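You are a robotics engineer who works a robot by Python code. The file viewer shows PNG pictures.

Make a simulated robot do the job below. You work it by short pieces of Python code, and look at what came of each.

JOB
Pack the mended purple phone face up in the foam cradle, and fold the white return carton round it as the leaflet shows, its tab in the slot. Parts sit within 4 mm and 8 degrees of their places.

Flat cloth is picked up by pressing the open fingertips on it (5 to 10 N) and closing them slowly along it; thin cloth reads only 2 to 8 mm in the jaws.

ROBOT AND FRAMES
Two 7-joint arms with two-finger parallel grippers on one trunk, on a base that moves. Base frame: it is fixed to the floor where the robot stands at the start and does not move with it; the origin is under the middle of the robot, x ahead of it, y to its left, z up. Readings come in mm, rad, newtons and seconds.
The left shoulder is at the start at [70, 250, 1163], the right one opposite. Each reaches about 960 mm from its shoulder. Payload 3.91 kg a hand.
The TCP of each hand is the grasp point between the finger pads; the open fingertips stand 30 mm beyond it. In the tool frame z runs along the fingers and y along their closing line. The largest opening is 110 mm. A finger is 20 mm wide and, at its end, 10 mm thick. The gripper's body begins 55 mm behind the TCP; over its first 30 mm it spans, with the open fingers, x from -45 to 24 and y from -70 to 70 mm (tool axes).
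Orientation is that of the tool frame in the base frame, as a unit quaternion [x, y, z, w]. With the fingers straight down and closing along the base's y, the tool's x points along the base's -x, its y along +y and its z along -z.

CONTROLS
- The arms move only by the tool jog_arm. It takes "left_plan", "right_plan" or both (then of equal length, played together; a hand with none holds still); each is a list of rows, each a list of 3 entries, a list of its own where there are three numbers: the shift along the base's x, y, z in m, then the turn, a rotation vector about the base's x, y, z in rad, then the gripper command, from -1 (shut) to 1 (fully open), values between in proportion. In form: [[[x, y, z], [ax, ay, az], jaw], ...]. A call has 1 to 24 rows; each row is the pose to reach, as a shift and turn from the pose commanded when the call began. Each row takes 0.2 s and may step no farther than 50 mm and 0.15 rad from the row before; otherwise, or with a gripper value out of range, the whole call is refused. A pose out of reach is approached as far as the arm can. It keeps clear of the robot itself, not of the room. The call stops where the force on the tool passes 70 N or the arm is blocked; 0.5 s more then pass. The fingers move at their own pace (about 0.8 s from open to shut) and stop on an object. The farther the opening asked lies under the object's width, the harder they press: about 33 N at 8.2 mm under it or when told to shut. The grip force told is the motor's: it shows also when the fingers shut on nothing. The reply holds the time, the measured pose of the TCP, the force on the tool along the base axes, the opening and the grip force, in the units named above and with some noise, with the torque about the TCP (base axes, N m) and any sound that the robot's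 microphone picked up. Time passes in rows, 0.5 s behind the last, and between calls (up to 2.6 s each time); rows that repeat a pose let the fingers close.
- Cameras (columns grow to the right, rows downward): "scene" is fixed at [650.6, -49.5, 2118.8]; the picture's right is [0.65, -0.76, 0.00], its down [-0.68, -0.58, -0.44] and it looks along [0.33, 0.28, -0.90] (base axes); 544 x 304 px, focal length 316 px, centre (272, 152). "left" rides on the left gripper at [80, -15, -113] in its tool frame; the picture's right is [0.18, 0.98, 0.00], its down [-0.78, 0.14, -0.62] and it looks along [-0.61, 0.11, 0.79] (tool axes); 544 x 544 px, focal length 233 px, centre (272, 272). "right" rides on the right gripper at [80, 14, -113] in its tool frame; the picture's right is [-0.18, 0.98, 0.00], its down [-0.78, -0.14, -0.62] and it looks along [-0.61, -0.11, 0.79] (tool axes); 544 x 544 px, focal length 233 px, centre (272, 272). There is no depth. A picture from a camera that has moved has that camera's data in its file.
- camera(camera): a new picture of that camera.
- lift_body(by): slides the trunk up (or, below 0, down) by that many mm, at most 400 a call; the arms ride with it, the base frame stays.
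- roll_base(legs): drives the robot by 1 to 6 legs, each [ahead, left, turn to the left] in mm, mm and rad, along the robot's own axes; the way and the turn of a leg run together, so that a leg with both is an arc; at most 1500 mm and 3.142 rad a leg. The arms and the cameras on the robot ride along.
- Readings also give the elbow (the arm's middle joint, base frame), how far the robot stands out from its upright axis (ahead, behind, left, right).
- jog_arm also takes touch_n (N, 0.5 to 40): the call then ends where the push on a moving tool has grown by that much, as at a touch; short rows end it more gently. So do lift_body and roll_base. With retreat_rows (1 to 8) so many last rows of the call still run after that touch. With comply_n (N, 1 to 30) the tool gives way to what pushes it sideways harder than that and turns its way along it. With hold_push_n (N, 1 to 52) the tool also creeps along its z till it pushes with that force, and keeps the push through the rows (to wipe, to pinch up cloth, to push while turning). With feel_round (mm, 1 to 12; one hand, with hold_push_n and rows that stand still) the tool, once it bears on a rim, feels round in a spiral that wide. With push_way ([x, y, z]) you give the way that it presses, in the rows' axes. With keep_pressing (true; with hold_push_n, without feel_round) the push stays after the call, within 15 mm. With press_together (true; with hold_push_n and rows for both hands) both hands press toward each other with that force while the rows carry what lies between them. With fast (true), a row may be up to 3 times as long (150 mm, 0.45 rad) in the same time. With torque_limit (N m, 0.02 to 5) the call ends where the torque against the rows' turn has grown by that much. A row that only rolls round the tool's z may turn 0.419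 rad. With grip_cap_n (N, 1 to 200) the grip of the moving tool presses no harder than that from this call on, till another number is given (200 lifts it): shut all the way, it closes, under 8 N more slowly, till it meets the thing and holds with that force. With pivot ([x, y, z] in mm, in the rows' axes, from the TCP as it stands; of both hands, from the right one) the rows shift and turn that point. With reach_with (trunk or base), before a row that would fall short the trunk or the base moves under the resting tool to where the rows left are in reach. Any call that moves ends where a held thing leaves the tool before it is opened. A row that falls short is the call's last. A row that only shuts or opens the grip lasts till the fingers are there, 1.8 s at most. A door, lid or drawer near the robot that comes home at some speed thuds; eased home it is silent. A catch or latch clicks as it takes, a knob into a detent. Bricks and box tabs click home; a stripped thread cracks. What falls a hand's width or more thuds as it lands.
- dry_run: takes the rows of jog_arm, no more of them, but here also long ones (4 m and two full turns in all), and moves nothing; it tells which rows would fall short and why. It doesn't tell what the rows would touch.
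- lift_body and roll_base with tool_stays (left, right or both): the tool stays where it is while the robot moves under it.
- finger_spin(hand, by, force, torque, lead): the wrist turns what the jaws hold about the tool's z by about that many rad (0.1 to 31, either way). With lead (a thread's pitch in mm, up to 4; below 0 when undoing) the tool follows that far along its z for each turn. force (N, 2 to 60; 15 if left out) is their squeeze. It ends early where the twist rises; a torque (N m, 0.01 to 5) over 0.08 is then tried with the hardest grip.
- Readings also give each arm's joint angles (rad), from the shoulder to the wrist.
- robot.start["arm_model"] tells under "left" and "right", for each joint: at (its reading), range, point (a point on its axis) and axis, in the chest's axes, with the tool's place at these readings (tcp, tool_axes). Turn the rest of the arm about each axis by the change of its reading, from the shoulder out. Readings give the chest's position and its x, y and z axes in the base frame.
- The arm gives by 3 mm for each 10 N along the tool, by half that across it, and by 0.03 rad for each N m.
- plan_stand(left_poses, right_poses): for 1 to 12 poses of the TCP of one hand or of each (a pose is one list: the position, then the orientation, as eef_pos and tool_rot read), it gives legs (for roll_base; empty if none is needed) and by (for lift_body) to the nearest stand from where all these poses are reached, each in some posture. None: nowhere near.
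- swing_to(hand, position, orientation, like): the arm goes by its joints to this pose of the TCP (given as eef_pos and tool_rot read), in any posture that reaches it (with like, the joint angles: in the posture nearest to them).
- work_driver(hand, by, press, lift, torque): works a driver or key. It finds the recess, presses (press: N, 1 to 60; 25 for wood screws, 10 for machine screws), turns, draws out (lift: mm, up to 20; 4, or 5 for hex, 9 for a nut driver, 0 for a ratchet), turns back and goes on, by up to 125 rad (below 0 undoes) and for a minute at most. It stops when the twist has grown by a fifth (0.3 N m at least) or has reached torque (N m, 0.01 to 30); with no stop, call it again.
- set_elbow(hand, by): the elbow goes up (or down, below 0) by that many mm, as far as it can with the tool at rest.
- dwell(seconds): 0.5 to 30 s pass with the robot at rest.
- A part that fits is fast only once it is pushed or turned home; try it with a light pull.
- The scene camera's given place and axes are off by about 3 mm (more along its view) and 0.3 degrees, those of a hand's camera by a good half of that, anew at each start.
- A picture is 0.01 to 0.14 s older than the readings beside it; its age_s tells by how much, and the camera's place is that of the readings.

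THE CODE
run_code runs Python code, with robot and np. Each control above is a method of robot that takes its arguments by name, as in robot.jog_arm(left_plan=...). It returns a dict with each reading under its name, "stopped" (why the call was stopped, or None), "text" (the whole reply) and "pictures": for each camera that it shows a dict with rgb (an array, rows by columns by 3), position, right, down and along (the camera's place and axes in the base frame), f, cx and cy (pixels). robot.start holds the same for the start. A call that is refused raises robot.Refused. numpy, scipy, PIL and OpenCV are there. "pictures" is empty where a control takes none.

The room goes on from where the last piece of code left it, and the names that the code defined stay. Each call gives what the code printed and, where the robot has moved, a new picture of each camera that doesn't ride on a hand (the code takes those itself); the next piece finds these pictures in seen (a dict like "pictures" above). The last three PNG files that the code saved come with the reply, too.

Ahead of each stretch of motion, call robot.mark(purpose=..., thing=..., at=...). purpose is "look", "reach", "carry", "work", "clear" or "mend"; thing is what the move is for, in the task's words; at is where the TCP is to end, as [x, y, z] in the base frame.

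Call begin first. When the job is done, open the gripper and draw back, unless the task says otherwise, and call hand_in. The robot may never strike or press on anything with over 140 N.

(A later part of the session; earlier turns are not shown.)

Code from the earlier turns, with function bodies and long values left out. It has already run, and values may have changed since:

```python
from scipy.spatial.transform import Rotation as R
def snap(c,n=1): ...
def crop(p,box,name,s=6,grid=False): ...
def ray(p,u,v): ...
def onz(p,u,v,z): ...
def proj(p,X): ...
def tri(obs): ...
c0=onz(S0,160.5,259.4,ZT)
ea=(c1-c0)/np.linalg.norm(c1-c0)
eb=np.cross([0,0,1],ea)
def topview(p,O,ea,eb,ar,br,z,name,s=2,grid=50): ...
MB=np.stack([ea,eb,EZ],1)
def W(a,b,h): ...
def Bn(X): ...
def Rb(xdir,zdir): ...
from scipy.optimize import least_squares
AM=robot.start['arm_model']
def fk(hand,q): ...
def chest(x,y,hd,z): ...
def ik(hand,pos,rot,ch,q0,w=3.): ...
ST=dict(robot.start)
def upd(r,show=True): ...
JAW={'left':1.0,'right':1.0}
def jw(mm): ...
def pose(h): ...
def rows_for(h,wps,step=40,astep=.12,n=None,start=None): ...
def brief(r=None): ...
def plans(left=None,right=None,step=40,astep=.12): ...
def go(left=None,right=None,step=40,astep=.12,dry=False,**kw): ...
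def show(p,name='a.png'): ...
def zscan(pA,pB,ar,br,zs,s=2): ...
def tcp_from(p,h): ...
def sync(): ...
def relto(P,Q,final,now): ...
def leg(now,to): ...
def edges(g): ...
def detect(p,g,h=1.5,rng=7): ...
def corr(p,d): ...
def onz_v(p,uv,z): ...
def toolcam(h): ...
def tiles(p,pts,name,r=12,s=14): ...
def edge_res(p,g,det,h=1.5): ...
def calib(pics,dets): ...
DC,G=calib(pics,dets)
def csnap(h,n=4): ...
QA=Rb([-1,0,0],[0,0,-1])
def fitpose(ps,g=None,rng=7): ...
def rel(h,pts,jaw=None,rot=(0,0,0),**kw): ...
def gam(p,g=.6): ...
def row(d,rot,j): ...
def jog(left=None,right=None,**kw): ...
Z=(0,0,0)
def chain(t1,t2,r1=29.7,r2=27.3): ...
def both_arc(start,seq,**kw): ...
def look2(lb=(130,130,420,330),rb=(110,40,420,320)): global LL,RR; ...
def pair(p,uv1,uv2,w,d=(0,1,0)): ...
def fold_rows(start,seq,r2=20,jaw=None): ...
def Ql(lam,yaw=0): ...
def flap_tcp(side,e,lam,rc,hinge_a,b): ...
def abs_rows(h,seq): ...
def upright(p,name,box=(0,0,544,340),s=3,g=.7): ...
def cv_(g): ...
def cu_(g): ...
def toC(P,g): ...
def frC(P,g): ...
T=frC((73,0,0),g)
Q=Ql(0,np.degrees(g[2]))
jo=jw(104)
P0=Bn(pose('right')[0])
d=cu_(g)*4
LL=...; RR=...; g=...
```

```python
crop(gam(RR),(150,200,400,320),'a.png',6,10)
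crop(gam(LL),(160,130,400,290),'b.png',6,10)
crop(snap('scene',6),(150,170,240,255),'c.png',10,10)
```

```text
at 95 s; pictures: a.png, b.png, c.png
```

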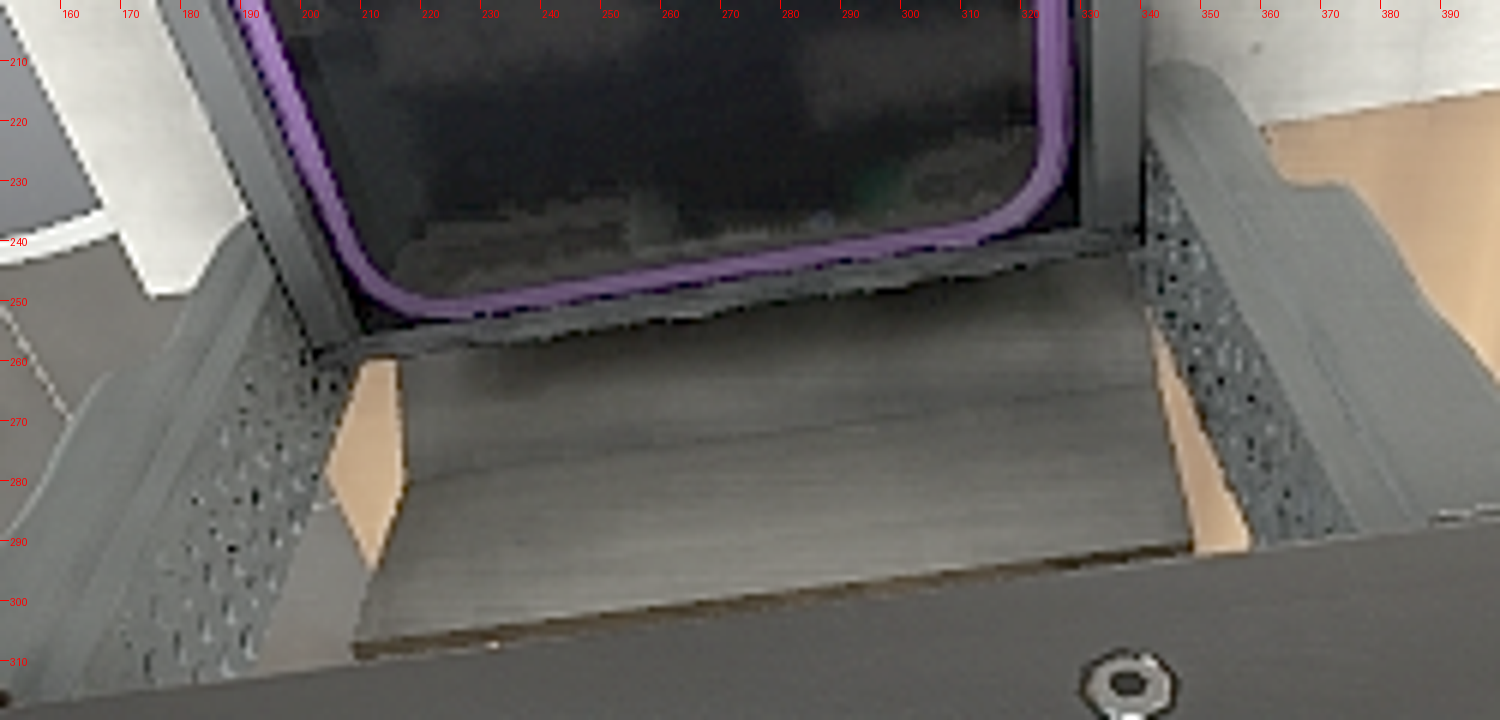

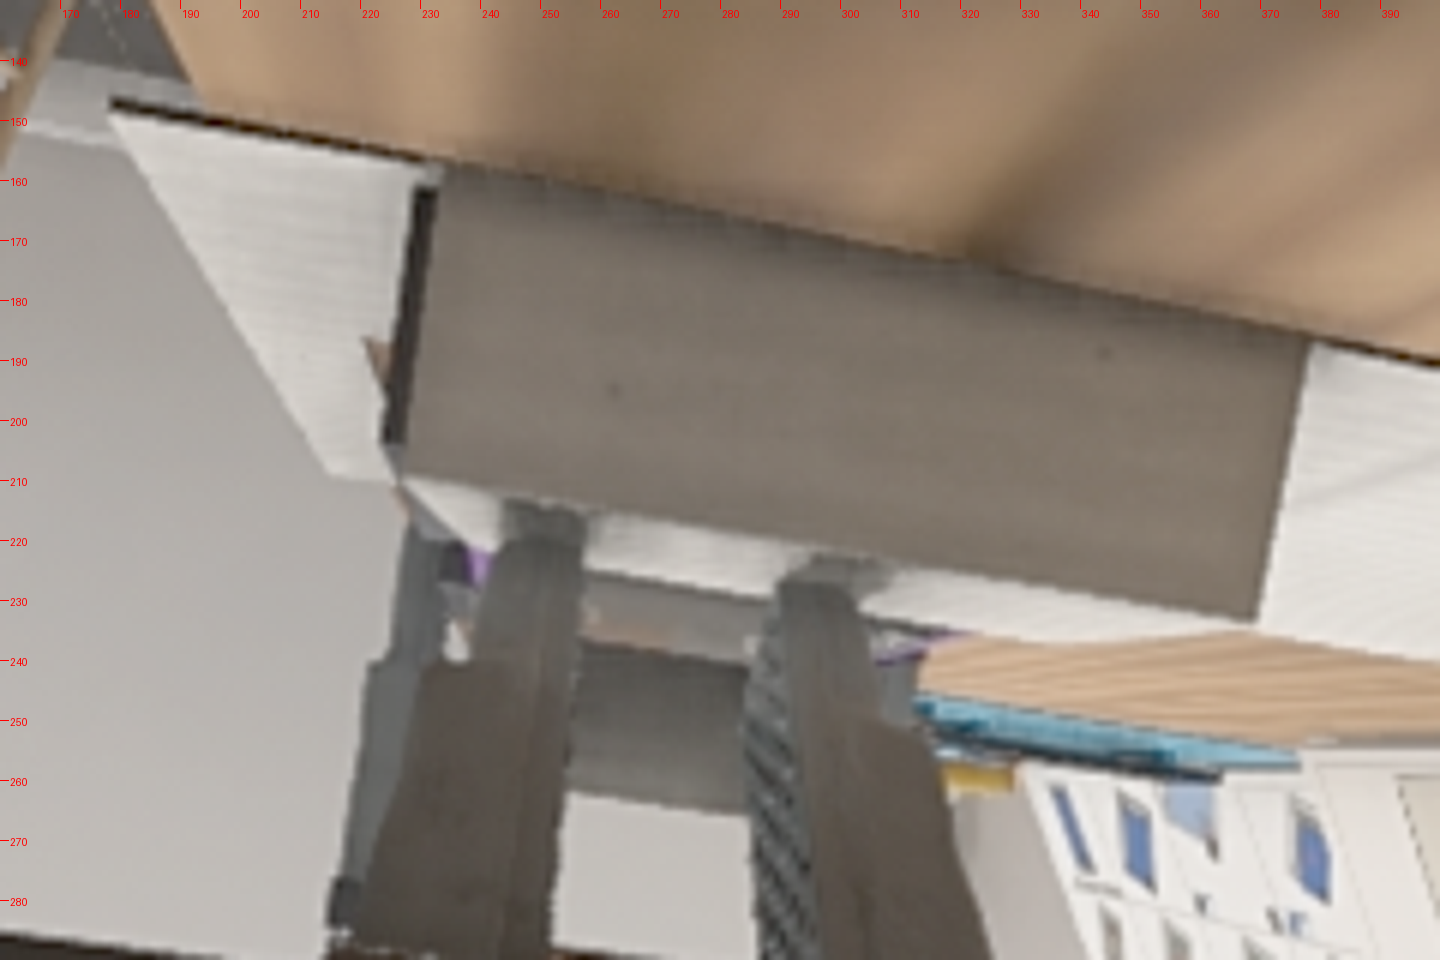

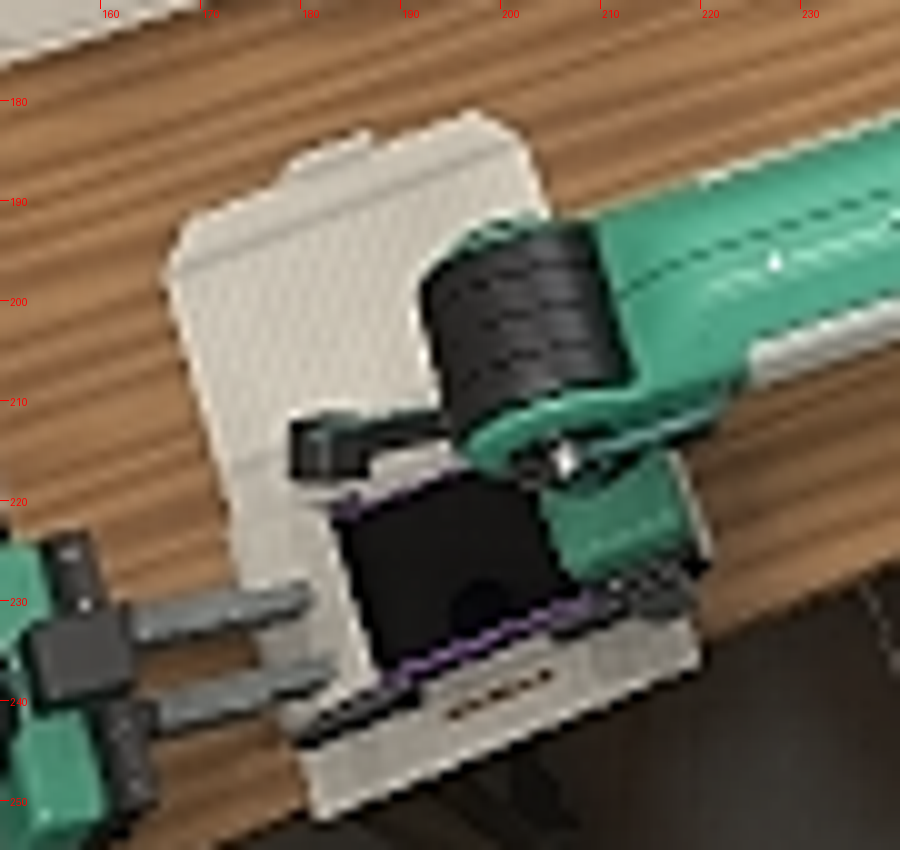

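```python
print('R top',pair(RR,(218,280),(342.5,264),88),'tip',pair(RR,(209,307.3),(348.7,290),76.4))
print('corner',Bn(onz(RR,174.3,249.3,803.5)))
print('cradle',pair(RR,(201,261),(340.5,240.5),87.5))
print('L bottom',pair(LL,(234,157.5),(378.3,186.5),88),'top',pair(LL,(227,209),(369.3,233.5),88), 'front corner',Bn(onz(LL,178,148.3,801.5)),'edge',Bn(onz(LL,194.5,148,800)))
for sw in (0,): print(ST['right_elbow'],Bn(ST['right_elbow']),Bn(ST['left_elbow']),ST['robot x, y, heading'])
```

```text
R top [272.02  64.53  21.76] tip [260.37  64.81  59.88]
corner [250.99 -10.02   3.5 ]
cradle [249.09  62.02  28.86]
L bottom [92.52 64.06  1.14] top [93.84 64.   29.99] front corner [ 93.49 -11.15   1.5 ] edge [92.48 -2.09  0.  ]
[1049.0, 134.2, 1036.7] [616.66  12.11 236.7 ] [-345.88 -197.47  150.2 ] [506.2, -66.2, 1.104]
at 95 s; pictures: none, as the robot has not moved
```

```python
for s in (3,10,3):
    r=robot.dwell(seconds=s); upd(r,False)
    print(r['time_s'],{k:(MB.T@np.array(v)).round(2) for k,v in r.items() if 'mean' in k or 'wrist_force' in k})
RR=csnap('right',4)
crop(gam(RR),(150,200,400,320),'a.png',6,10)
```

```text
97.9 {'left_wrist_force': array([ 0.89, -0.68,  2.2 ]), 'left_mean force': array([0.31, 0.09, 1.48]), 'right_wrist_force': array([-0.67,  0.01,  0.2 ]), 'right_mean force': array([0.37, 0.25, 0.07])}
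107.9 {'left_wrist_force': array([-0.39,  1.03,  2.3 ]), 'left_mean force': array([0.05, 0.04, 1.43]), 'right_wrist_force': array([ 0.49, -0.09,  0.5 ]), 'right_mean force': array([ 0.16,  0.3 , -0.03])}
110.9 {'left_wrist_force': array([-0.23, -0.22,  1.3 ]), 'left_mean force': array([ 0.05, -0.1 ,  1.37]), 'right_wrist_force': array([-0.63, -0.08, -0.2 ]), 'right_mean force': array([ 0.18,  0.08, -0.11])}
at 111 s; pictures: scene, a.png
```

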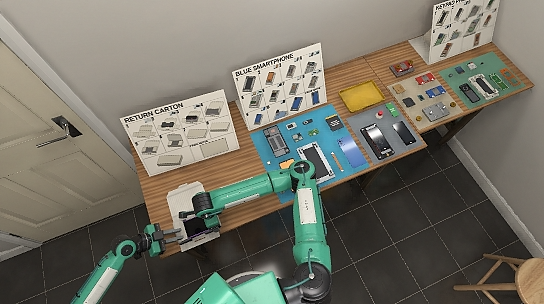

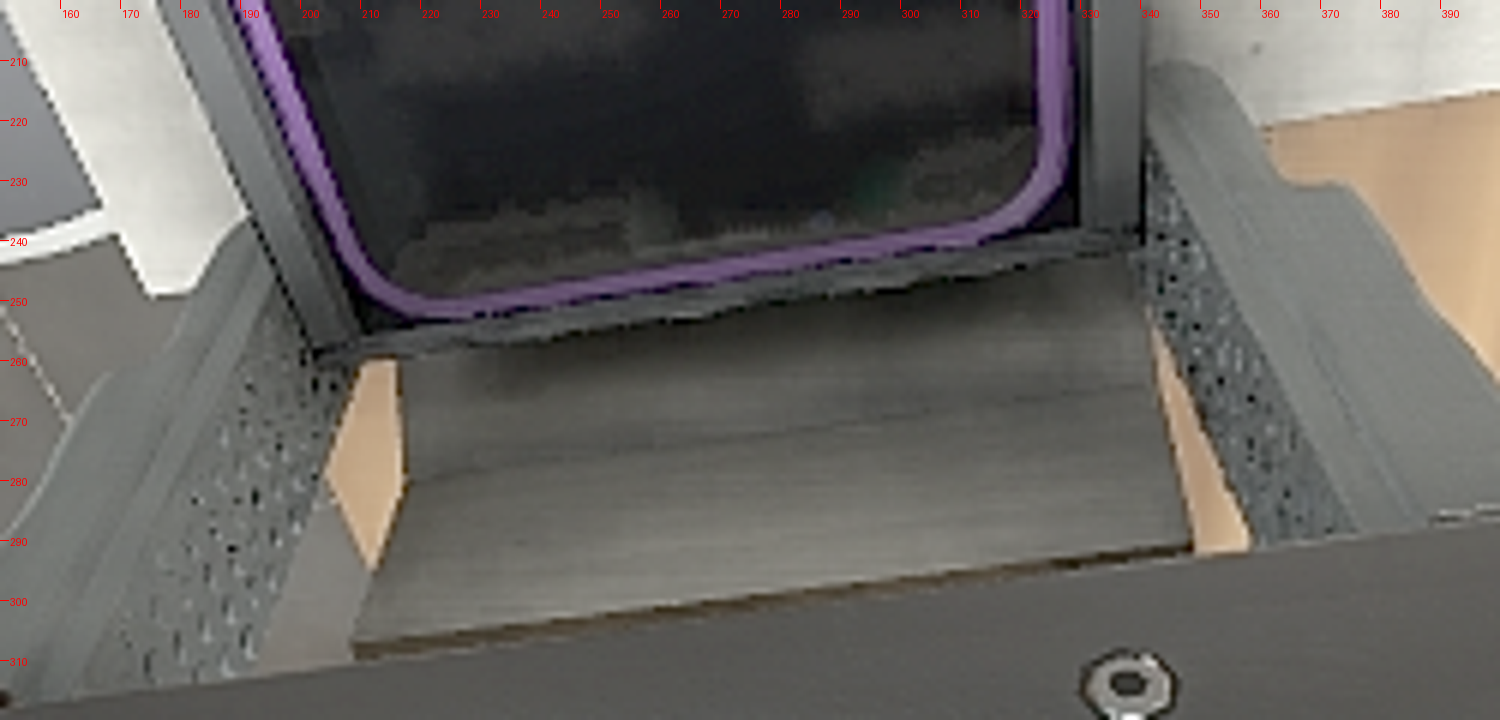

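```python
sync()
def Qf(lam,yaw=0):
    l=np.radians(lam); return R.from_rotvec([0,0,np.radians(yaw)])*Rb([0,-np.cos(l),-np.sin(l)],[0,np.sin(l),-np.cos(l)])
def at(Pb,Q,off):
    """TCP (bench) such that the tool point off lies at Pb"""
    return np.array(Pb,float)-MB.T@Q.apply(off)
HR=2.3   # table height as the right hand's camera pose reads it
UP=(-9.7,0,30)
print(Bn(pose('right')[0]))
T0=at((172,-24,-9+HR),Qf(60),UP); T1=at((172,-4.5,-9+HR),Qf(60),UP); T2=at((172,19,23+HR),Qf(60),UP); print(T0,T2)
go(right=[(W(249,63,80),QA,None),(W(305,64,40),QA,None),(W(310,-20,95),Qf(15,-55),None),(W(220,-48,50),Qf(45,-10),None),(W(*T0),Qf(60),None),(W(*T1),None,None),(W(*T2),None,None)],dry=True,astep=.14)
rx,ry,hd=ST['robot x, y, heading']; CH=(np.array(ST['chest position']),np.array(ST['chest axes']).T)
q=np.array(ST['right_joint angles'])
for P,Q in [((310,-20,95),Qf(15,-55)),((220,-48,50),Qf(45,-10)),(T0,Qf(60)),(T2,Qf(60)),((260,-10,18),Qf(78))]:
    q,e,pts=ik('right',W(*P),Q,CH,q); print(q,round(e,1),Bn(pts[3]),Bn(pts[5]))
print(Bn(ST['chest position']))
```

```text
[248.7   62.7   41.88]
[172.   -54.83  -0.1 ] [172.   -11.83  31.9 ]
20 rows; every row is in reach
[ 1.39  0.46 -1.67  2.28 -1.9   1.78 -0.37] 0.0 [632.99  22.97 294.49] [269.62 -48.17 278.5 ]
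[ 1.49 -0.04 -2.12  2.28 -2.42  1.89 -0.56] 0.0 [442.81  61.42 319.62] [ 196.6  -180.31  184.33]
[ 1.41 -0.27 -2.36  2.11 -2.66  1.97 -0.52] 0.0 [352.14  40.11 288.63] [ 171.94 -219.38   94.86]
[ 1.53 -0.2  -2.29  2.12 -2.64  1.88 -0.59] 0.0 [378.8   53.1  331.52] [ 171.94 -176.39  126.84]
[ 1.56 -0.21 -2.57  2.18 -2.8   2.01 -0.37] 34.9 [381.01  54.25 341.49] [ 250.15 -173.02   79.62]
[ 215.85 -398.35  361.6 ]
at 111 s; pictures: scene
```

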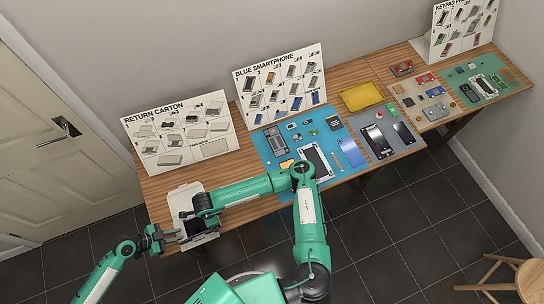

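```python
def Qs(phi,lam=90):
    """left hand from the side; phi: world angle of the panel that lies between the pads"""
    return R.from_rotvec(MB@np.array([np.radians(phi-90),0,0]))*Ql(lam)
def margin(h,q): rg=np.array(AM[h]['range']); return np.min(np.minimum(q-rg[:,0],rg[:,1]-q))
def ik_best(h,P,Q,ch,q0):
    rg=np.array(AM[h]['range']); cp,Rc=ch; Pc=Rc.T@(W(*P)-cp); Rt=Rc.T@Q.as_matrix()
    def f(q):
        p,Rm,_=fk(h,q); m=np.minimum(q-rg[:,0],rg[:,1]-q)
        return np.r_[p-Pc,300*R.from_matrix(Rm@Rt.T).as_rotvec(),6*np.exp(-m*4),.3*(q-q0)]
    s=least_squares(f,np.clip(q0,rg[:,0]+1e-3,rg[:,1]-1e-3),bounds=(rg[:,0],rg[:,1]))
    return s.x,np.linalg.norm(s.fun[:6]),Bn(fk(h,s.x)[2][3]@Rc.T+cp)
RP=[((249,63,42),QA),((310,-20,95),Qf(15,-55)),(T0,Qf(55)),(T2,Qf(55)),((172,270,32),Qf(0)),((172,215,140),Qf(30)),((172,100,180),Qf(0)),((290,10,55),Qf(55)),((172,10,55),Qf(55)),((260,-10,18),Qf(72))]
LP=[((92,50,56),Ql(55)),((90,205,96),Qs(45)),((90,110,135),Qs(90)),((120,190,60),Ql(60)),((145,50,58),Ql(45))]
for dz in (0,120):
    ch=(CH[0]+[0,0,dz],CH[1]); print('dz',dz)
    for h,PP in(('right',RP),('left',LP)):
        q=np.array(ST[h+'_joint angles'])
        for P,Q in PP:
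            q,e,el=ik_best(h,P,Q,ch,q); print(h,q,round(e,1),round(margin(h,q),2),el.round())
```

```text
dz 0
right [ 1.49  0.39 -1.84  1.92 -1.75  1.32 -0.01] 0.0 0.59 [606.  38. 326.]
right [ 1.75  0.37 -2.    2.28 -1.76  1.44 -0.28] 0.1 0.24 [602.  37. 419.]
right [ 1.46 -0.26 -2.33  2.13 -2.59  1.88 -0.51] 0.3 0.13 [357.  44. 305.]
right [ 1.57 -0.19 -2.27  2.14 -2.57  1.79 -0.59] 0.2 0.21 [383.  55. 349.]
right [ 1.42  0.03 -1.71  1.04 -1.63  1.37 -2.14] 0.0 0.43 [467.  59. 297.]
right [ 1.65  0.18 -1.81  1.67 -2.06  1.32 -1.55] 0.0 0.59 [528.  59. 387.]
right [ 1.8   0.19 -1.81  1.74 -1.37  1.35 -1.66] 0.0 0.59 [531.  50. 449.]
right [ 1.7   0.06 -2.43  2.37 -2.72  1.72 -0.54] 0.5 0.14 [487.  62. 399.]
right [ 1.64 -0.15 -2.23  2.14 -2.54  1.74 -0.63] 0.1 0.25 [398.  58. 376.]
right [ 1.55 -0.2  -2.57  2.21 -2.78  2.01 -0.36] 10.6 0.0 [383.  54. 338.]
left [ 0.54  0.95 -0.89  2.07  1.69 -0.9  -0.89] 0.0 0.44 [-347. -189.  159.]
left [ 0.47  0.48 -0.42  1.46  2.12 -1.25 -0.61] 0.0 0.74 [-208. -147.   52.]
left [ 0.26  0.55 -0.29  1.84  2.06 -1.17 -1.22] 0.0 0.67 [-234. -220.   35.]
left [ 0.68  0.65 -0.8   1.62  1.78 -1.09 -1.07] 0.0 0.89 [-260. -109.  118.]
left [ 0.72  0.83 -1.05  2.1   1.41 -1.   -0.55] 0.0 0.41 [-311. -130.  156.]
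dz 120
right [ 1.21  0.37 -1.81  1.77 -1.99  1.29 -0.08] 0.0 0.71 [600.  15. 342.]
right [ 1.4   0.38 -2.03  2.14 -2.09  1.48 -0.31] 0.0 0.37 [607.  33. 409.]
right [ 1.2  -0.25 -2.5   1.86 -2.8   1.79 -0.53] 0.5 0.06 [363.  19. 329.]
right [ 1.32 -0.21 -2.44  1.9  -2.76  1.72 -0.57] 0.4 0.1 [378.  38. 370.]
right [ 1.19 -0.05 -1.63  0.81 -1.83  1.29 -2.25] 0.0 0.36 [436.  34. 331.]
right [ 1.43  0.16 -1.87  1.57 -2.27  1.24 -1.52] 0.0 0.56 [518.  57. 421.]
right [ 1.52  0.19 -1.81  1.7  -1.65  1.34 -1.63] 0.0 0.59 [530.  59. 458.]
right [ 1.46 -0.   -2.57  2.12 -2.86  1.68 -0.49] 8.3 0.0 [463.  60. 420.]
right [ 1.39 -0.18 -2.41  1.92 -2.73  1.69 -0.6 ] 0.3 0.13 [388.  47. 396.]
right [ 1.27 -0.16 -2.57  1.92 -2.86  1.98 -0.47] 45.1 0.0 [398.  35. 348.]
left [ 0.39  0.85 -0.92  1.85  1.68 -0.83 -1.16] 0.0 0.66 [-320. -209.  232.]
left [ 0.44  0.41 -0.48  1.18  2.15 -1.32 -0.91] 0.0 0.69 [-181. -152.  156.]
left [ 0.19  0.5  -0.36  1.61  2.09 -1.23 -1.53] 0.0 0.77 [-216. -242.  138.]
left [ 0.57  0.56 -0.82  1.41  1.78 -1.05 -1.34] 0.0 0.96 [-229. -128.  198.]
left [ 0.49  0.74 -1.01  1.91  1.32 -0.93 -0.79] 0.0 0.61 [-285. -172.  215.]
at 111 s; pictures: none, as the robot has not moved
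```

```python
RP[4]=((172,266,33),Qf(10))
for da,db,dz in [(0,-60,0),(0,-100,0),(0,-100,-80),(60,-90,-60),(-50,-120,-60)]:
    ch=(CH[0]+MB@[da,db,dz],CH[1]); print('stand',da,db,dz)
    for h,PP in(('right',RP),('left',LP)):
        q=np.array(ST[h+'_joint angles']); o=[]
        for P,Q in PP:
            q,e,el=ik_best(h,P,Q,ch,q); o.append((round(e),round(float(margin(h,q)),2)))
        print(h,o)
```

```text
stand 0 -60 0
right [(0, 0.69), (0, 0.38), (0, 0.22), (0, 0.26), (0, 0.39), (0, 0.56), (0, 0.56), (0, 0.1), (0, 0.28), (1, 0.0)]
left [(0, 0.62), (0, 0.7), (0, 0.78), (0, 0.88), (0, 0.59)]
stand 0 -100 0
right [(0, 0.69), (0, 0.49), (0, 0.21), (0, 0.24), (0, 0.28), (0, 0.52), (0, 0.53), (0, 0.1), (0, 0.27), (3, 0.0)]
left [(0, 0.74), (0, 0.65), (0, 0.76), (0, 0.85), (0, 0.71)]
stand 0 -100 -80
right [(0, 0.67), (0, 0.47), (0, 0.31), (0, 0.38), (0, 0.32), (0, 0.53), (0, 0.52), (0, 0.23), (0, 0.4), (1, 0.08)]
left [(0, 0.66), (0, 0.68), (0, 0.77), (0, 0.82), (0, 0.64)]
stand 60 -90 -60
right [(0, 0.61), (0, 0.54), (0, 0.21), (0, 0.27), (0, 0.15), (0, 0.39), (0, 0.4), (0, 0.3), (0, 0.3), (0, 0.16)]
left [(0, 0.67), (0, 0.6), (0, 0.69), (0, 0.78), (0, 0.62)]
stand -50 -120 -60
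right [(0, 0.67), (0, 0.46), (0, 0.24), (0, 0.27), (0, 0.38), (0, 0.62), (0, 0.6), (0, 0.1), (0, 0.3), (10, 0.0)]
left [(0, 0.74), (0, 0.72), (0, 0.8), (0, 0.85), (0, 0.74)]
at 111 s; pictures: none, as the robot has not moved
```

```python
robot.mark(purpose='mend',thing='carton right side flap',at=[float(v) for v in W(301,64,36)])
jog([row(Z,Z,JAW['left'])]*3,None,hold_push_n=10,push_way=[0,0,-1],keep_pressing=True)
sync()
seq=[((248.7,62.7,42),QA,jw(100)),((248,63,43),QA,jw(100)),((247,63,55),QA,jw(100)),((245,63.5,68),QA,jw(100)),((245,64,74),QA,jw(100)),((246,64,75),QA,jw(30)),((248,64,75),QA,jw(30)),((252,64,74),QA,jw(30)),
     ((264,64,70),QA,jw(30)),((277,64,61),QA,jw(30)),((289,64,50),QA,jw(30)),((297,64,41),QA,jw(30)),((301,64,37),QA,jw(30))]
jog(None,abs_rows('right',seq))
RR=csnap('right',3); print(Bn(tcp_from(RR['raw'],'right')[0])); show(RR,'b.png')
```

```text
t 111.7 stopped: None
left B [93.42 52.79 55.  ] x [-0.565, -0.0, -0.825] z [0.825, -0.002, -0.565] F [ 0.18 -0.36  9.7 ] w 20.2 gf 0.0 q [ 0.5   0.94 -0.84  2.07  1.68 -0.92 -0.89]
right B [248.77  61.63  39.3 ] x [-1.0, 0.004, -0.001] z [0.001, -0.004, -1.0] F [-0.34  1.84 -0.2 ] w 87.5 gf 15.2 q [ 1.22  0.42 -1.54  1.94 -1.91  1.58 -0.07]
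left_mean force : [0.09, 0.32, 6.75]
left_still pressing with : 10
right_mean force : [-0.29, 0.63, -0.15]
left joints allow a turn about the tool's z of : [2.094, -3.84]
t 114.7 stopped: None
left B [93.6  52.65 55.  ] x [-0.565, -0.001, -0.825] z [0.825, -0.003, -0.565] F [-0.09 -0.49  9.4 ] w 20.2 gf 0.0 q [ 0.5   0.94 -0.84  2.07  1.68 -0.92 -0.89]
right B [299.87  60.05  34.5 ] x [-1.0, -0.008, 0.004] z [-0.004, 0.007, -1.0] F [-0.18 -0.09  0.2 ] w 30.5 gf 0.0 q [ 1.21  0.56 -1.54  2.01 -1.93  1.55 -0.14]
left_still pressing with : 10
right joints allow a turn about the tool's z of : [3.316, -2.967]
[300.64  62.08  37.02]
at 115 s; pictures: scene, b.png
```

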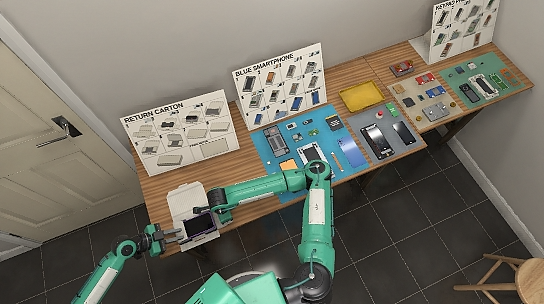

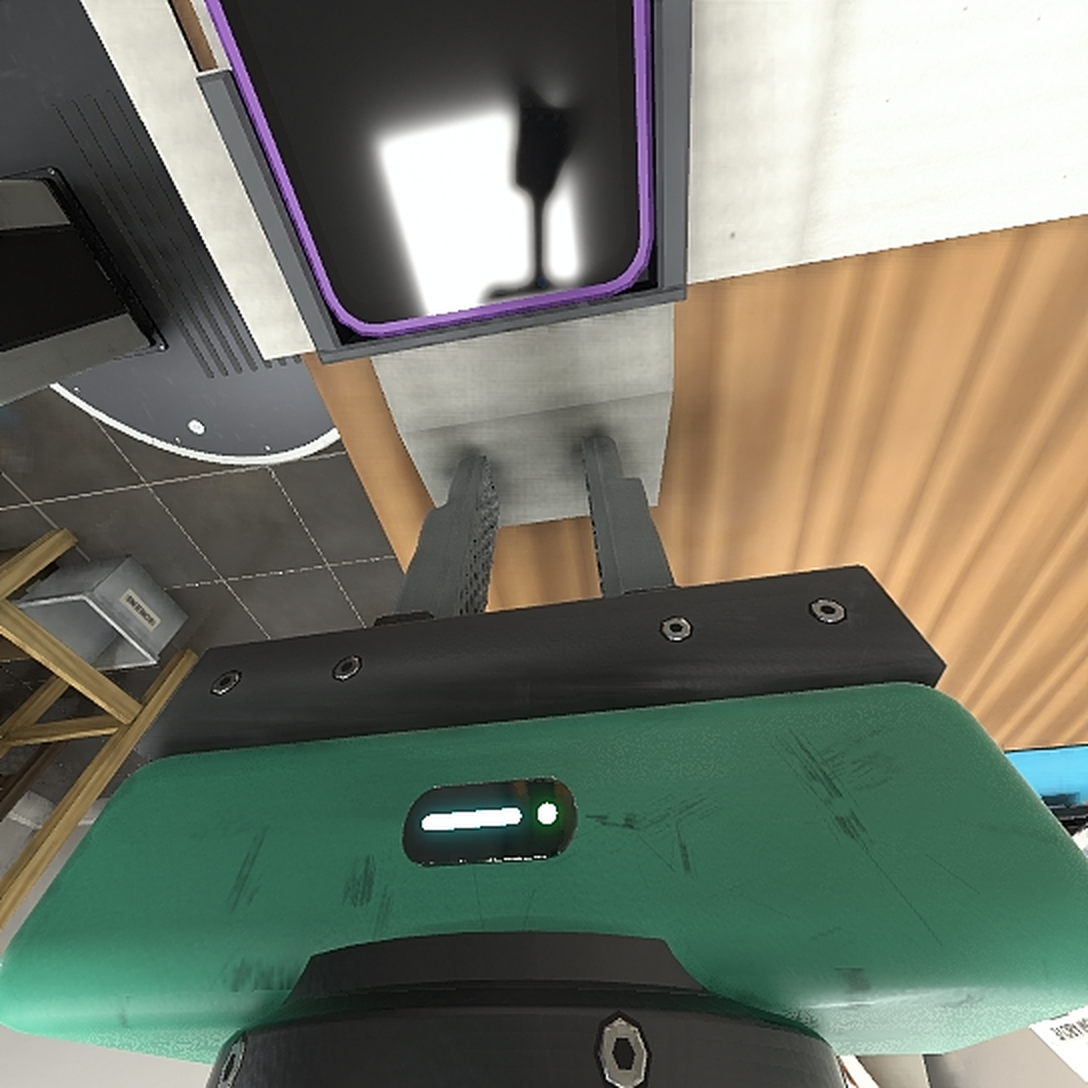

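```python
sync()
T0=at((170,-17,-9+HR),Qf(50),UP); print(T0)
kw=dict(right=[(W(298,58,70),QA,None),(W(298,42,98),Qf(0,-80),None),(W(280,-30,88),Qf(15,-50),None),(W(215,-50,45),Qf(40,-12),None),(W(*T0),Qf(50),None)],step=28,astep=.14)
go(dry=True,**kw)
robot.mark(purpose='reach',thing='carton front wall',at=[float(v) for v in W(*T0)])
go(**kw)
RR=csnap('right',3); print(Bn(tcp_from(RR['raw'],'right')[0]),Bn(RR['position'])); upright(RR,'b.png',(60,60,500,330),3)
LL=csnap('left',3); upright(LL,'a.png',(60,80,504,300),4)
```

```text
[170.   -46.22   5.15]
18 rows; every row is in reach
t 118.8 stopped: None
left B [92.93 52.66 55.  ] x [-0.565, -0.002, -0.825] z [0.825, -0.001, -0.565] F [-0.36  0.05 10.4 ] w 20.2 gf 0.0 q [ 0.5   0.94 -0.84  2.07  1.68 -0.92 -0.89]
right B [169.37 -49.31   3.4 ] x [0.004, -0.643, -0.766] z [-0.0, 0.766, -0.643] F [-0.32 -0.71  0.3 ] w 30.5 gf 0.1 q [ 1.5  -0.24 -2.3   2.15 -2.54  1.78 -0.53]
left_still pressing with : 10
right joints allow a turn about the tool's z of : [3.84, -2.618]
[170.33 -47.45   7.36] [ 155.12 -179.5    18.18]
at 119 s; pictures: scene, b.png, a.png
```

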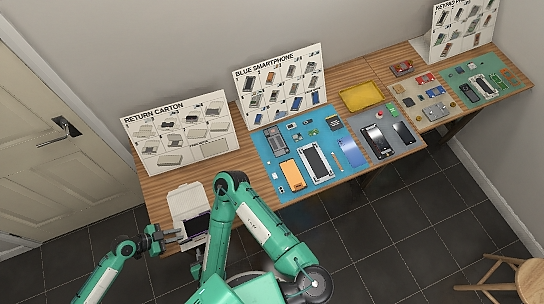

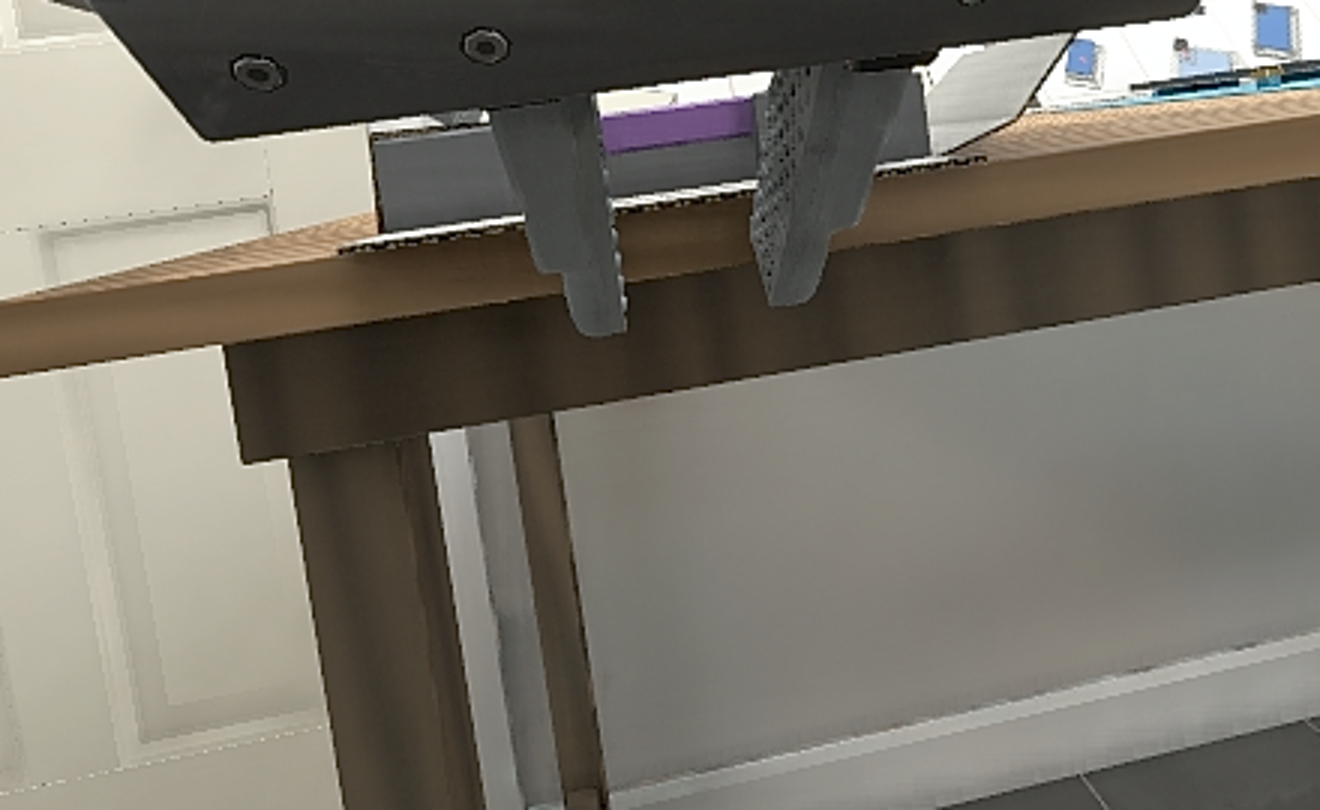

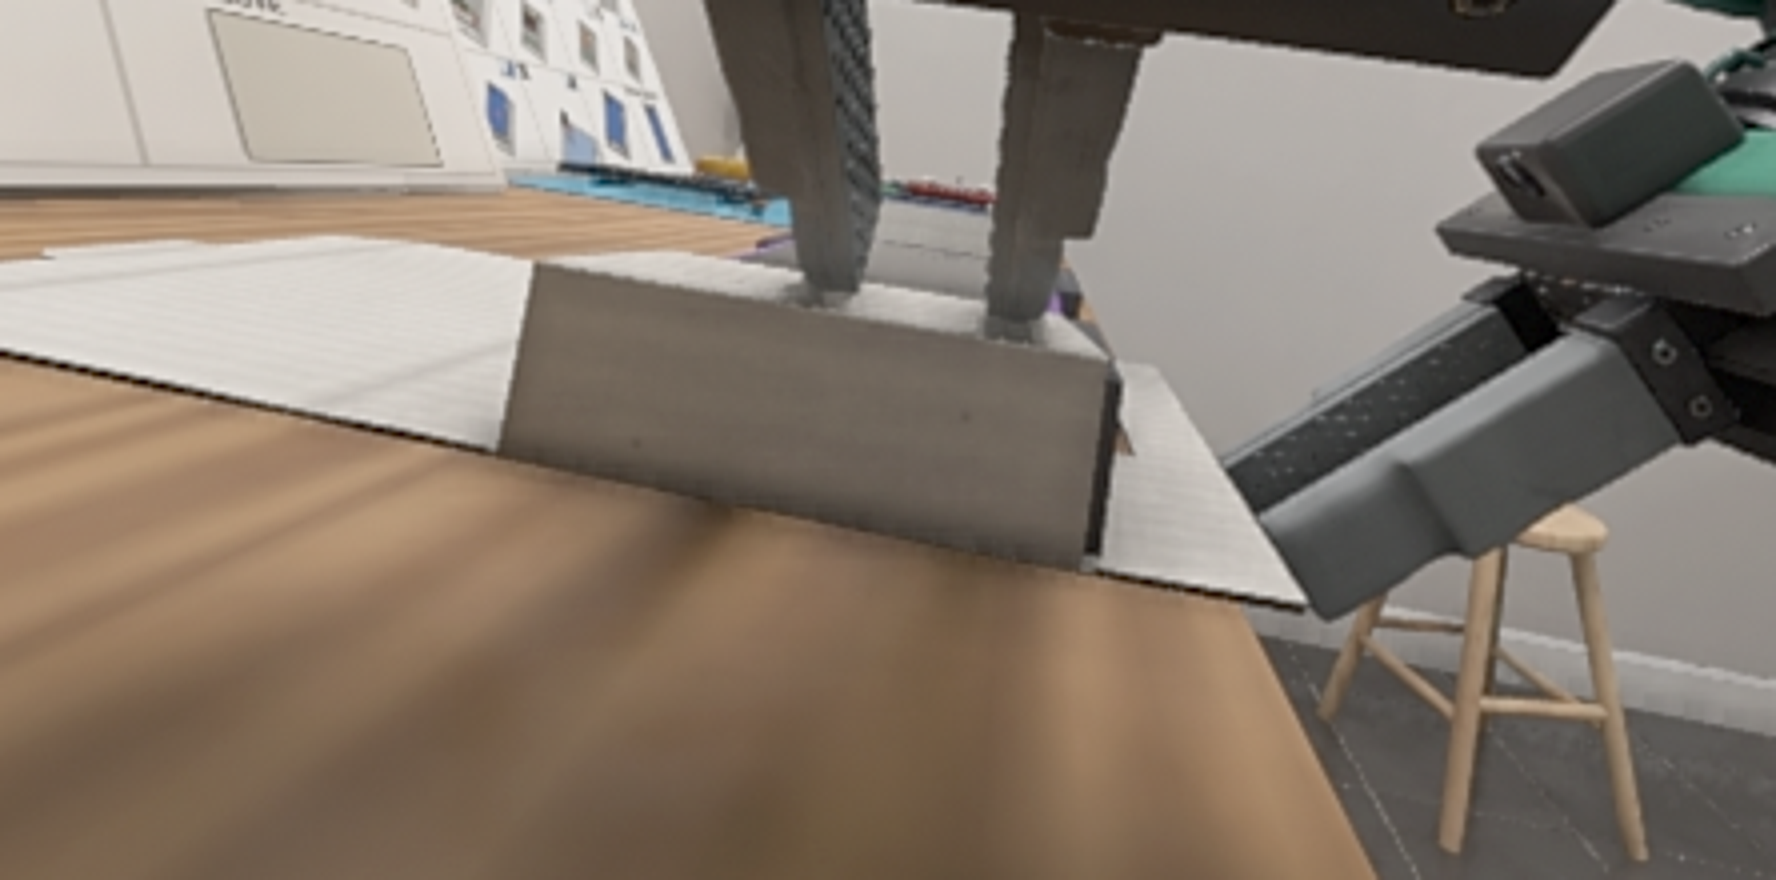

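```python
def onplane(p,u,v,axis,val):
    o,d=ray(p,u,v); o=Bn(o); d=MB.T@d; return o+d*(val-o[axis])/d[axis]
crop(gam(RR),(125,255,225,330),'a.png',12,5)
print(onplane(RR,186.5,278.3,1,20.5),onplane(RR,160,290.7,1,20.5),onplane(RR,142.5,318,1,26))
print('front edge',onplane(RR,171,277,0,251.5),onplane(RR,387.5,246.3,0,89.7), pair(RR,(387.5,246.3),(171,277),161.8,(1,0,0)))
print('L view of tip',onplane(LL,504-930/4,300-205/4,0,304),onplane(LL,504-930/4,300-245/4,0,279))
print('finger lower corner seen by left',onplane(LL,504-1327/4,300-621/4,0,148), 'model',Bn(tcp_from(RR['raw'],'right')[0]+Qf(50).apply([9.7,22,30])))
```

```text
[253.93  20.5    4.76] [280.42  20.5   12.52] [304.35  26.    35.54]
front edge [251.5   -9.32   4.07] [89.7  -7.04  4.39] [171.11  -8.4    4.24]
L view of tip [304.    68.35  38.67] [279.    63.95  26.1 ]
finger lower corner seen by left [148.   -34.32 -22.02] model [148.33 -30.71 -19.36]
at 119 s; pictures: a.png
```

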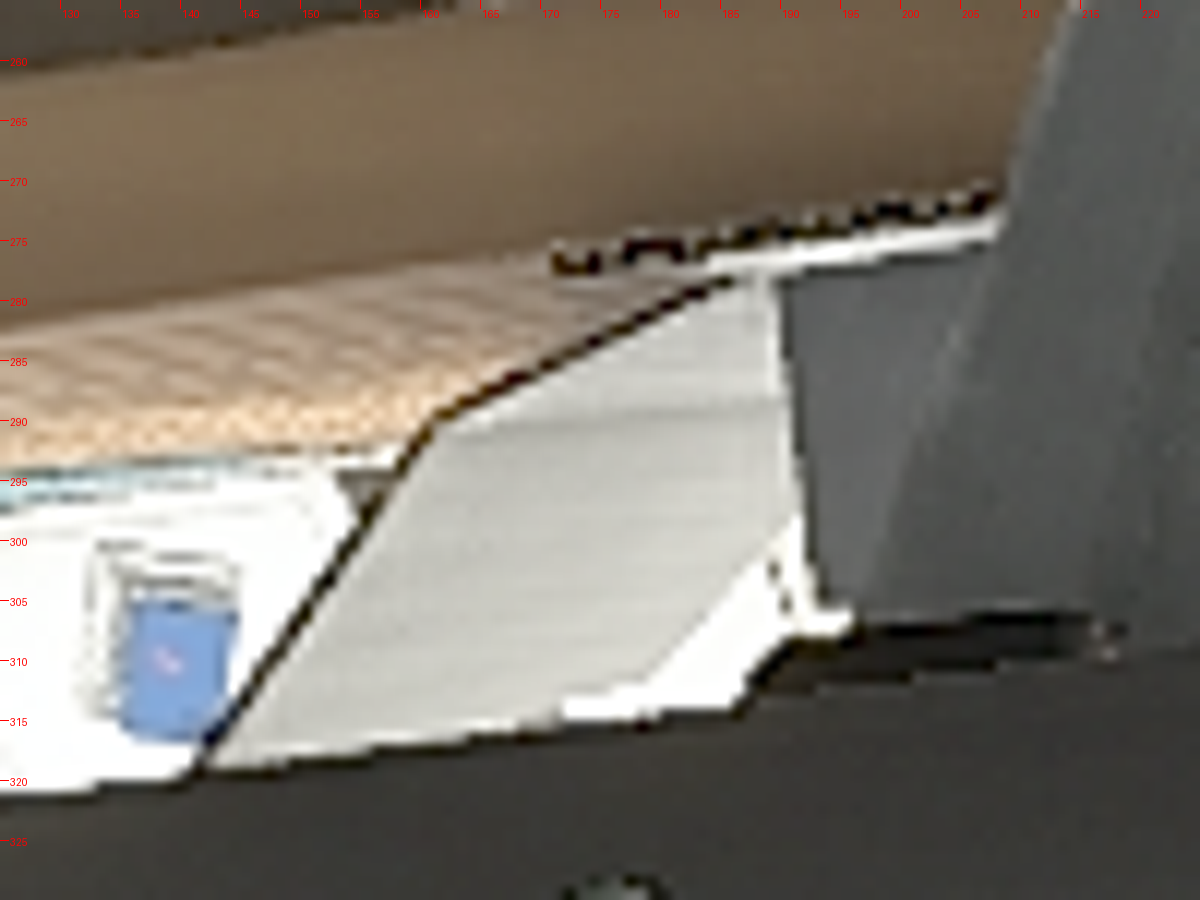

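```python
robot.mark(purpose='work',thing='carton front wall',at=[float(v) for v in W(170,-9,38)])
c=[(-10,-8),(-4.5,-7),(-3.8,-1),(-3,5),(0,12),(4.4,17),(10,20.5),(15,22.3)]
rel('right',[(0,b+18.2,h+7.9) for b,h in c])
RR=csnap('right',2); print(Bn(tcp_from(RR['raw'],'right')[0])); upright(RR,'b.png',(60,60,500,330),3)
LL=csnap('left',2); upright(LL,'a.png',(60,80,504,300),4)
```

```text
t 121.0 stopped: None
left B [92.93 52.66 54.9 ] x [-0.565, -0.0, -0.825] z [0.825, -0.002, -0.565] F [-0.03  1.21  9.6 ] w 20.2 gf 0.1 q [ 0.5   0.94 -0.84  2.07  1.68 -0.92 -0.89]
right B [170.7  -13.36  34.4 ] x [0.004, -0.643, -0.766] z [-0.0, 0.766, -0.643] F [-0.71  0.1   0.6 ] w 30.5 gf 0.0 q [ 1.6  -0.17 -2.24  2.15 -2.5   1.71 -0.6 ]
left_still pressing with : 10
right joints allow a turn about the tool's z of : [4.014, -1.047]
[170.39 -11.96  36.9 ]
at 121 s; pictures: scene, b.png, a.png
```

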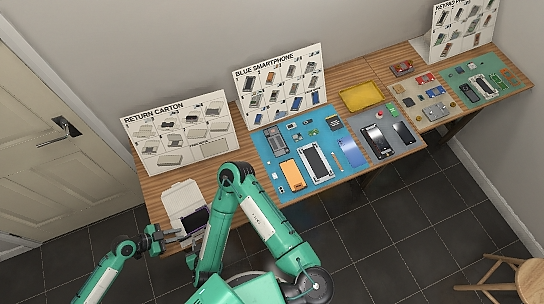

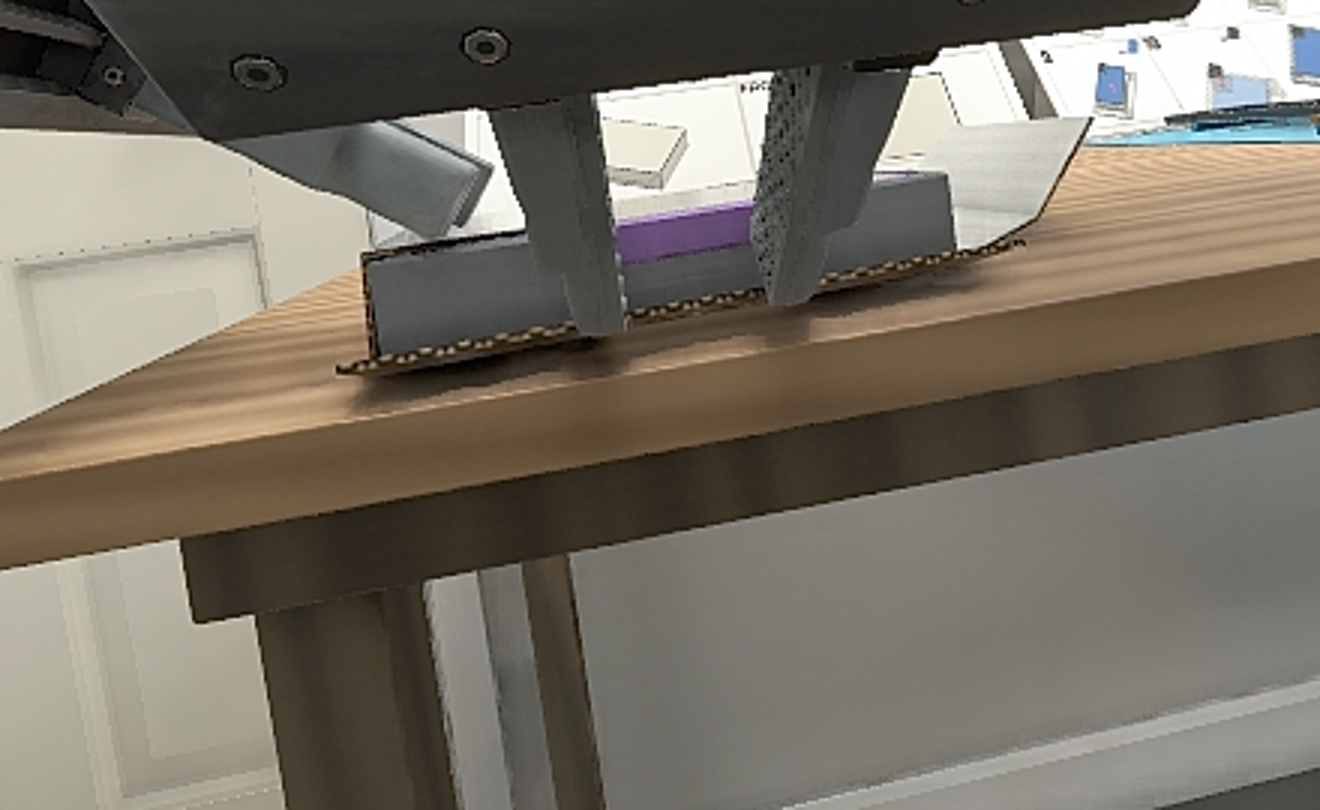

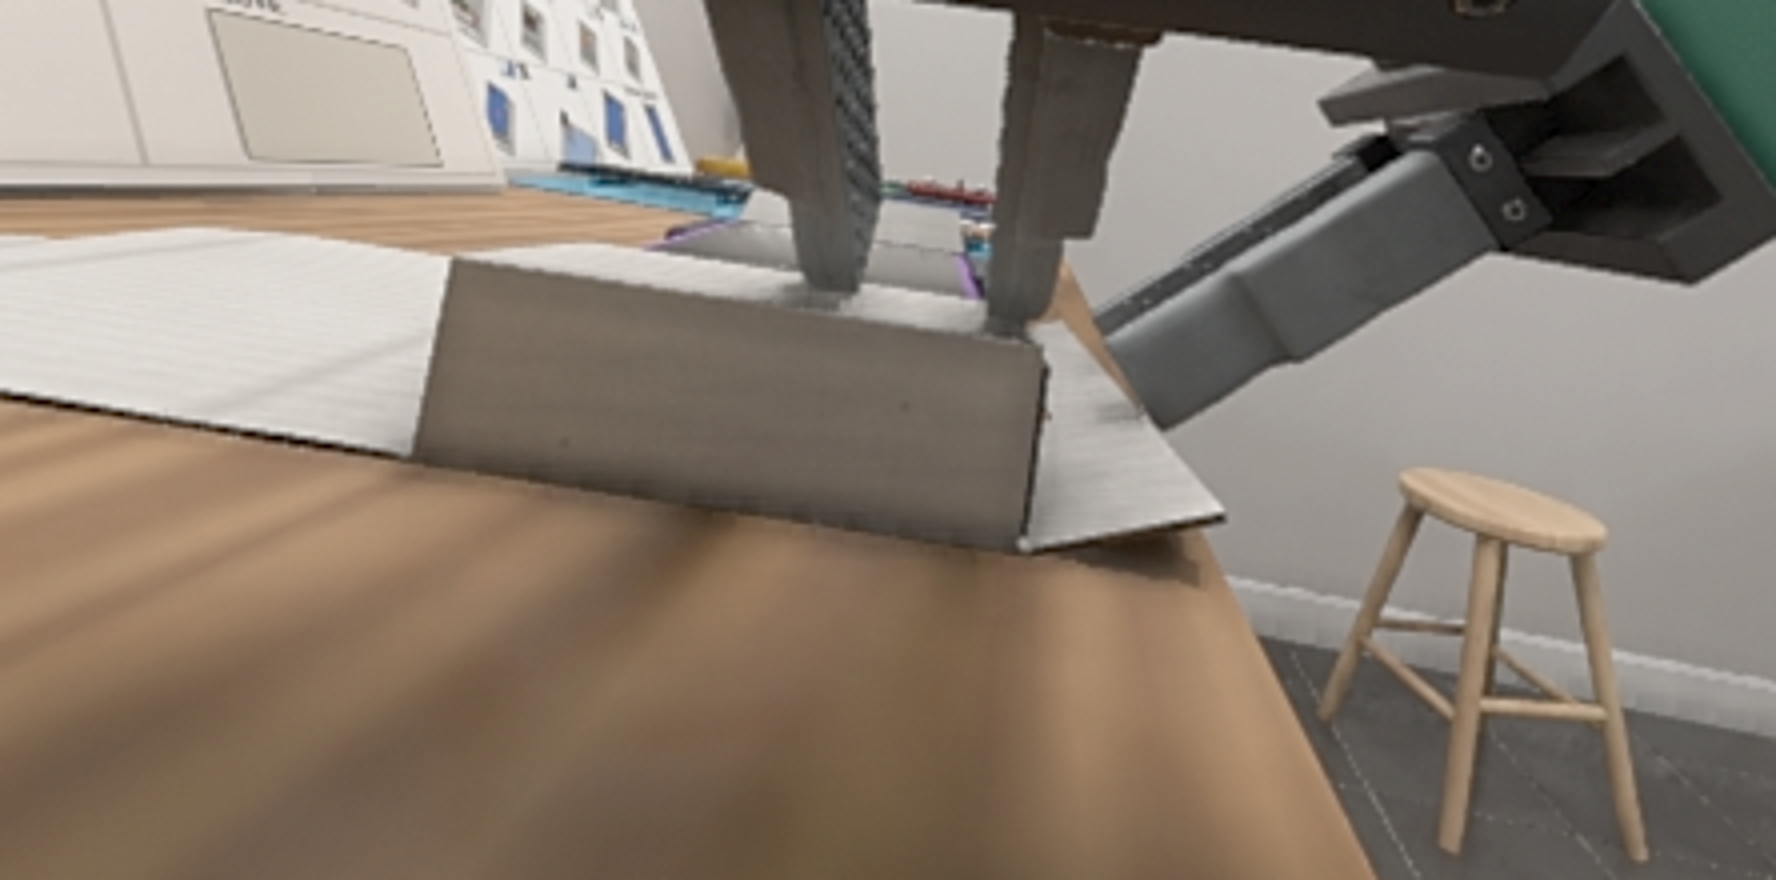

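```python
def uL(x,y): return 504-x/4,300-y/4
def uR(x,y): return 500-x/3,330-y/3
A=Bn(onz(LL,*uL(1022,551),800.3));B=Bn(onz(LL,*uL(414,458),800.3));print(A,B,np.degrees(np.arctan2(A[0]-B[0],B[1]-A[1])))
print('wall corner L',tri([(LL,*uL(1225,519)),(RR,*uR(337,370))]),Bn(tri([(LL,*uL(1225,519)),(RR,*uR(337,370))])[0]))
print('wall corner R',Bn(tri([(LL,*uL(1062,321)),(RR,*uR(1025,242))])[0]))
print('finger lower',onplane(LL,*uL(1165,431),0,148))
p,q=tcp_from(RR['raw'],'right'); print(Bn(p+q.apply([9.7,22,30])),Bn(p+q.apply([-9.7,22,30])))
print('R flap',onplane(RR,*uR(1038,219),1,40),onplane(RR,*uR(1092,117),1,48))
crop(gam(LL),(170,130,300,240),'a.png',10,10);crop(gam(RR),(140,180,400,300),'b.png',6,10)
```

```text
[94.81 27.88  0.3 ] [ 85.54 117.     0.3 ] 5.937610972312641
wall corner L (array([576.39, 352.87, 811.17]), [np.float64(1.5119741695599285), np.float64(1.5119741695601407)]) [96.04  0.59 11.17]
wall corner R [253.86  17.14  12.05]
finger lower [148.     0.49   8.28]
[148.42   4.78  10.15] [148.38  17.24  25.01]
R flap [272.58  40.    13.58] [298.1   48.    39.59]
at 121 s; pictures: a.png, b.png
```

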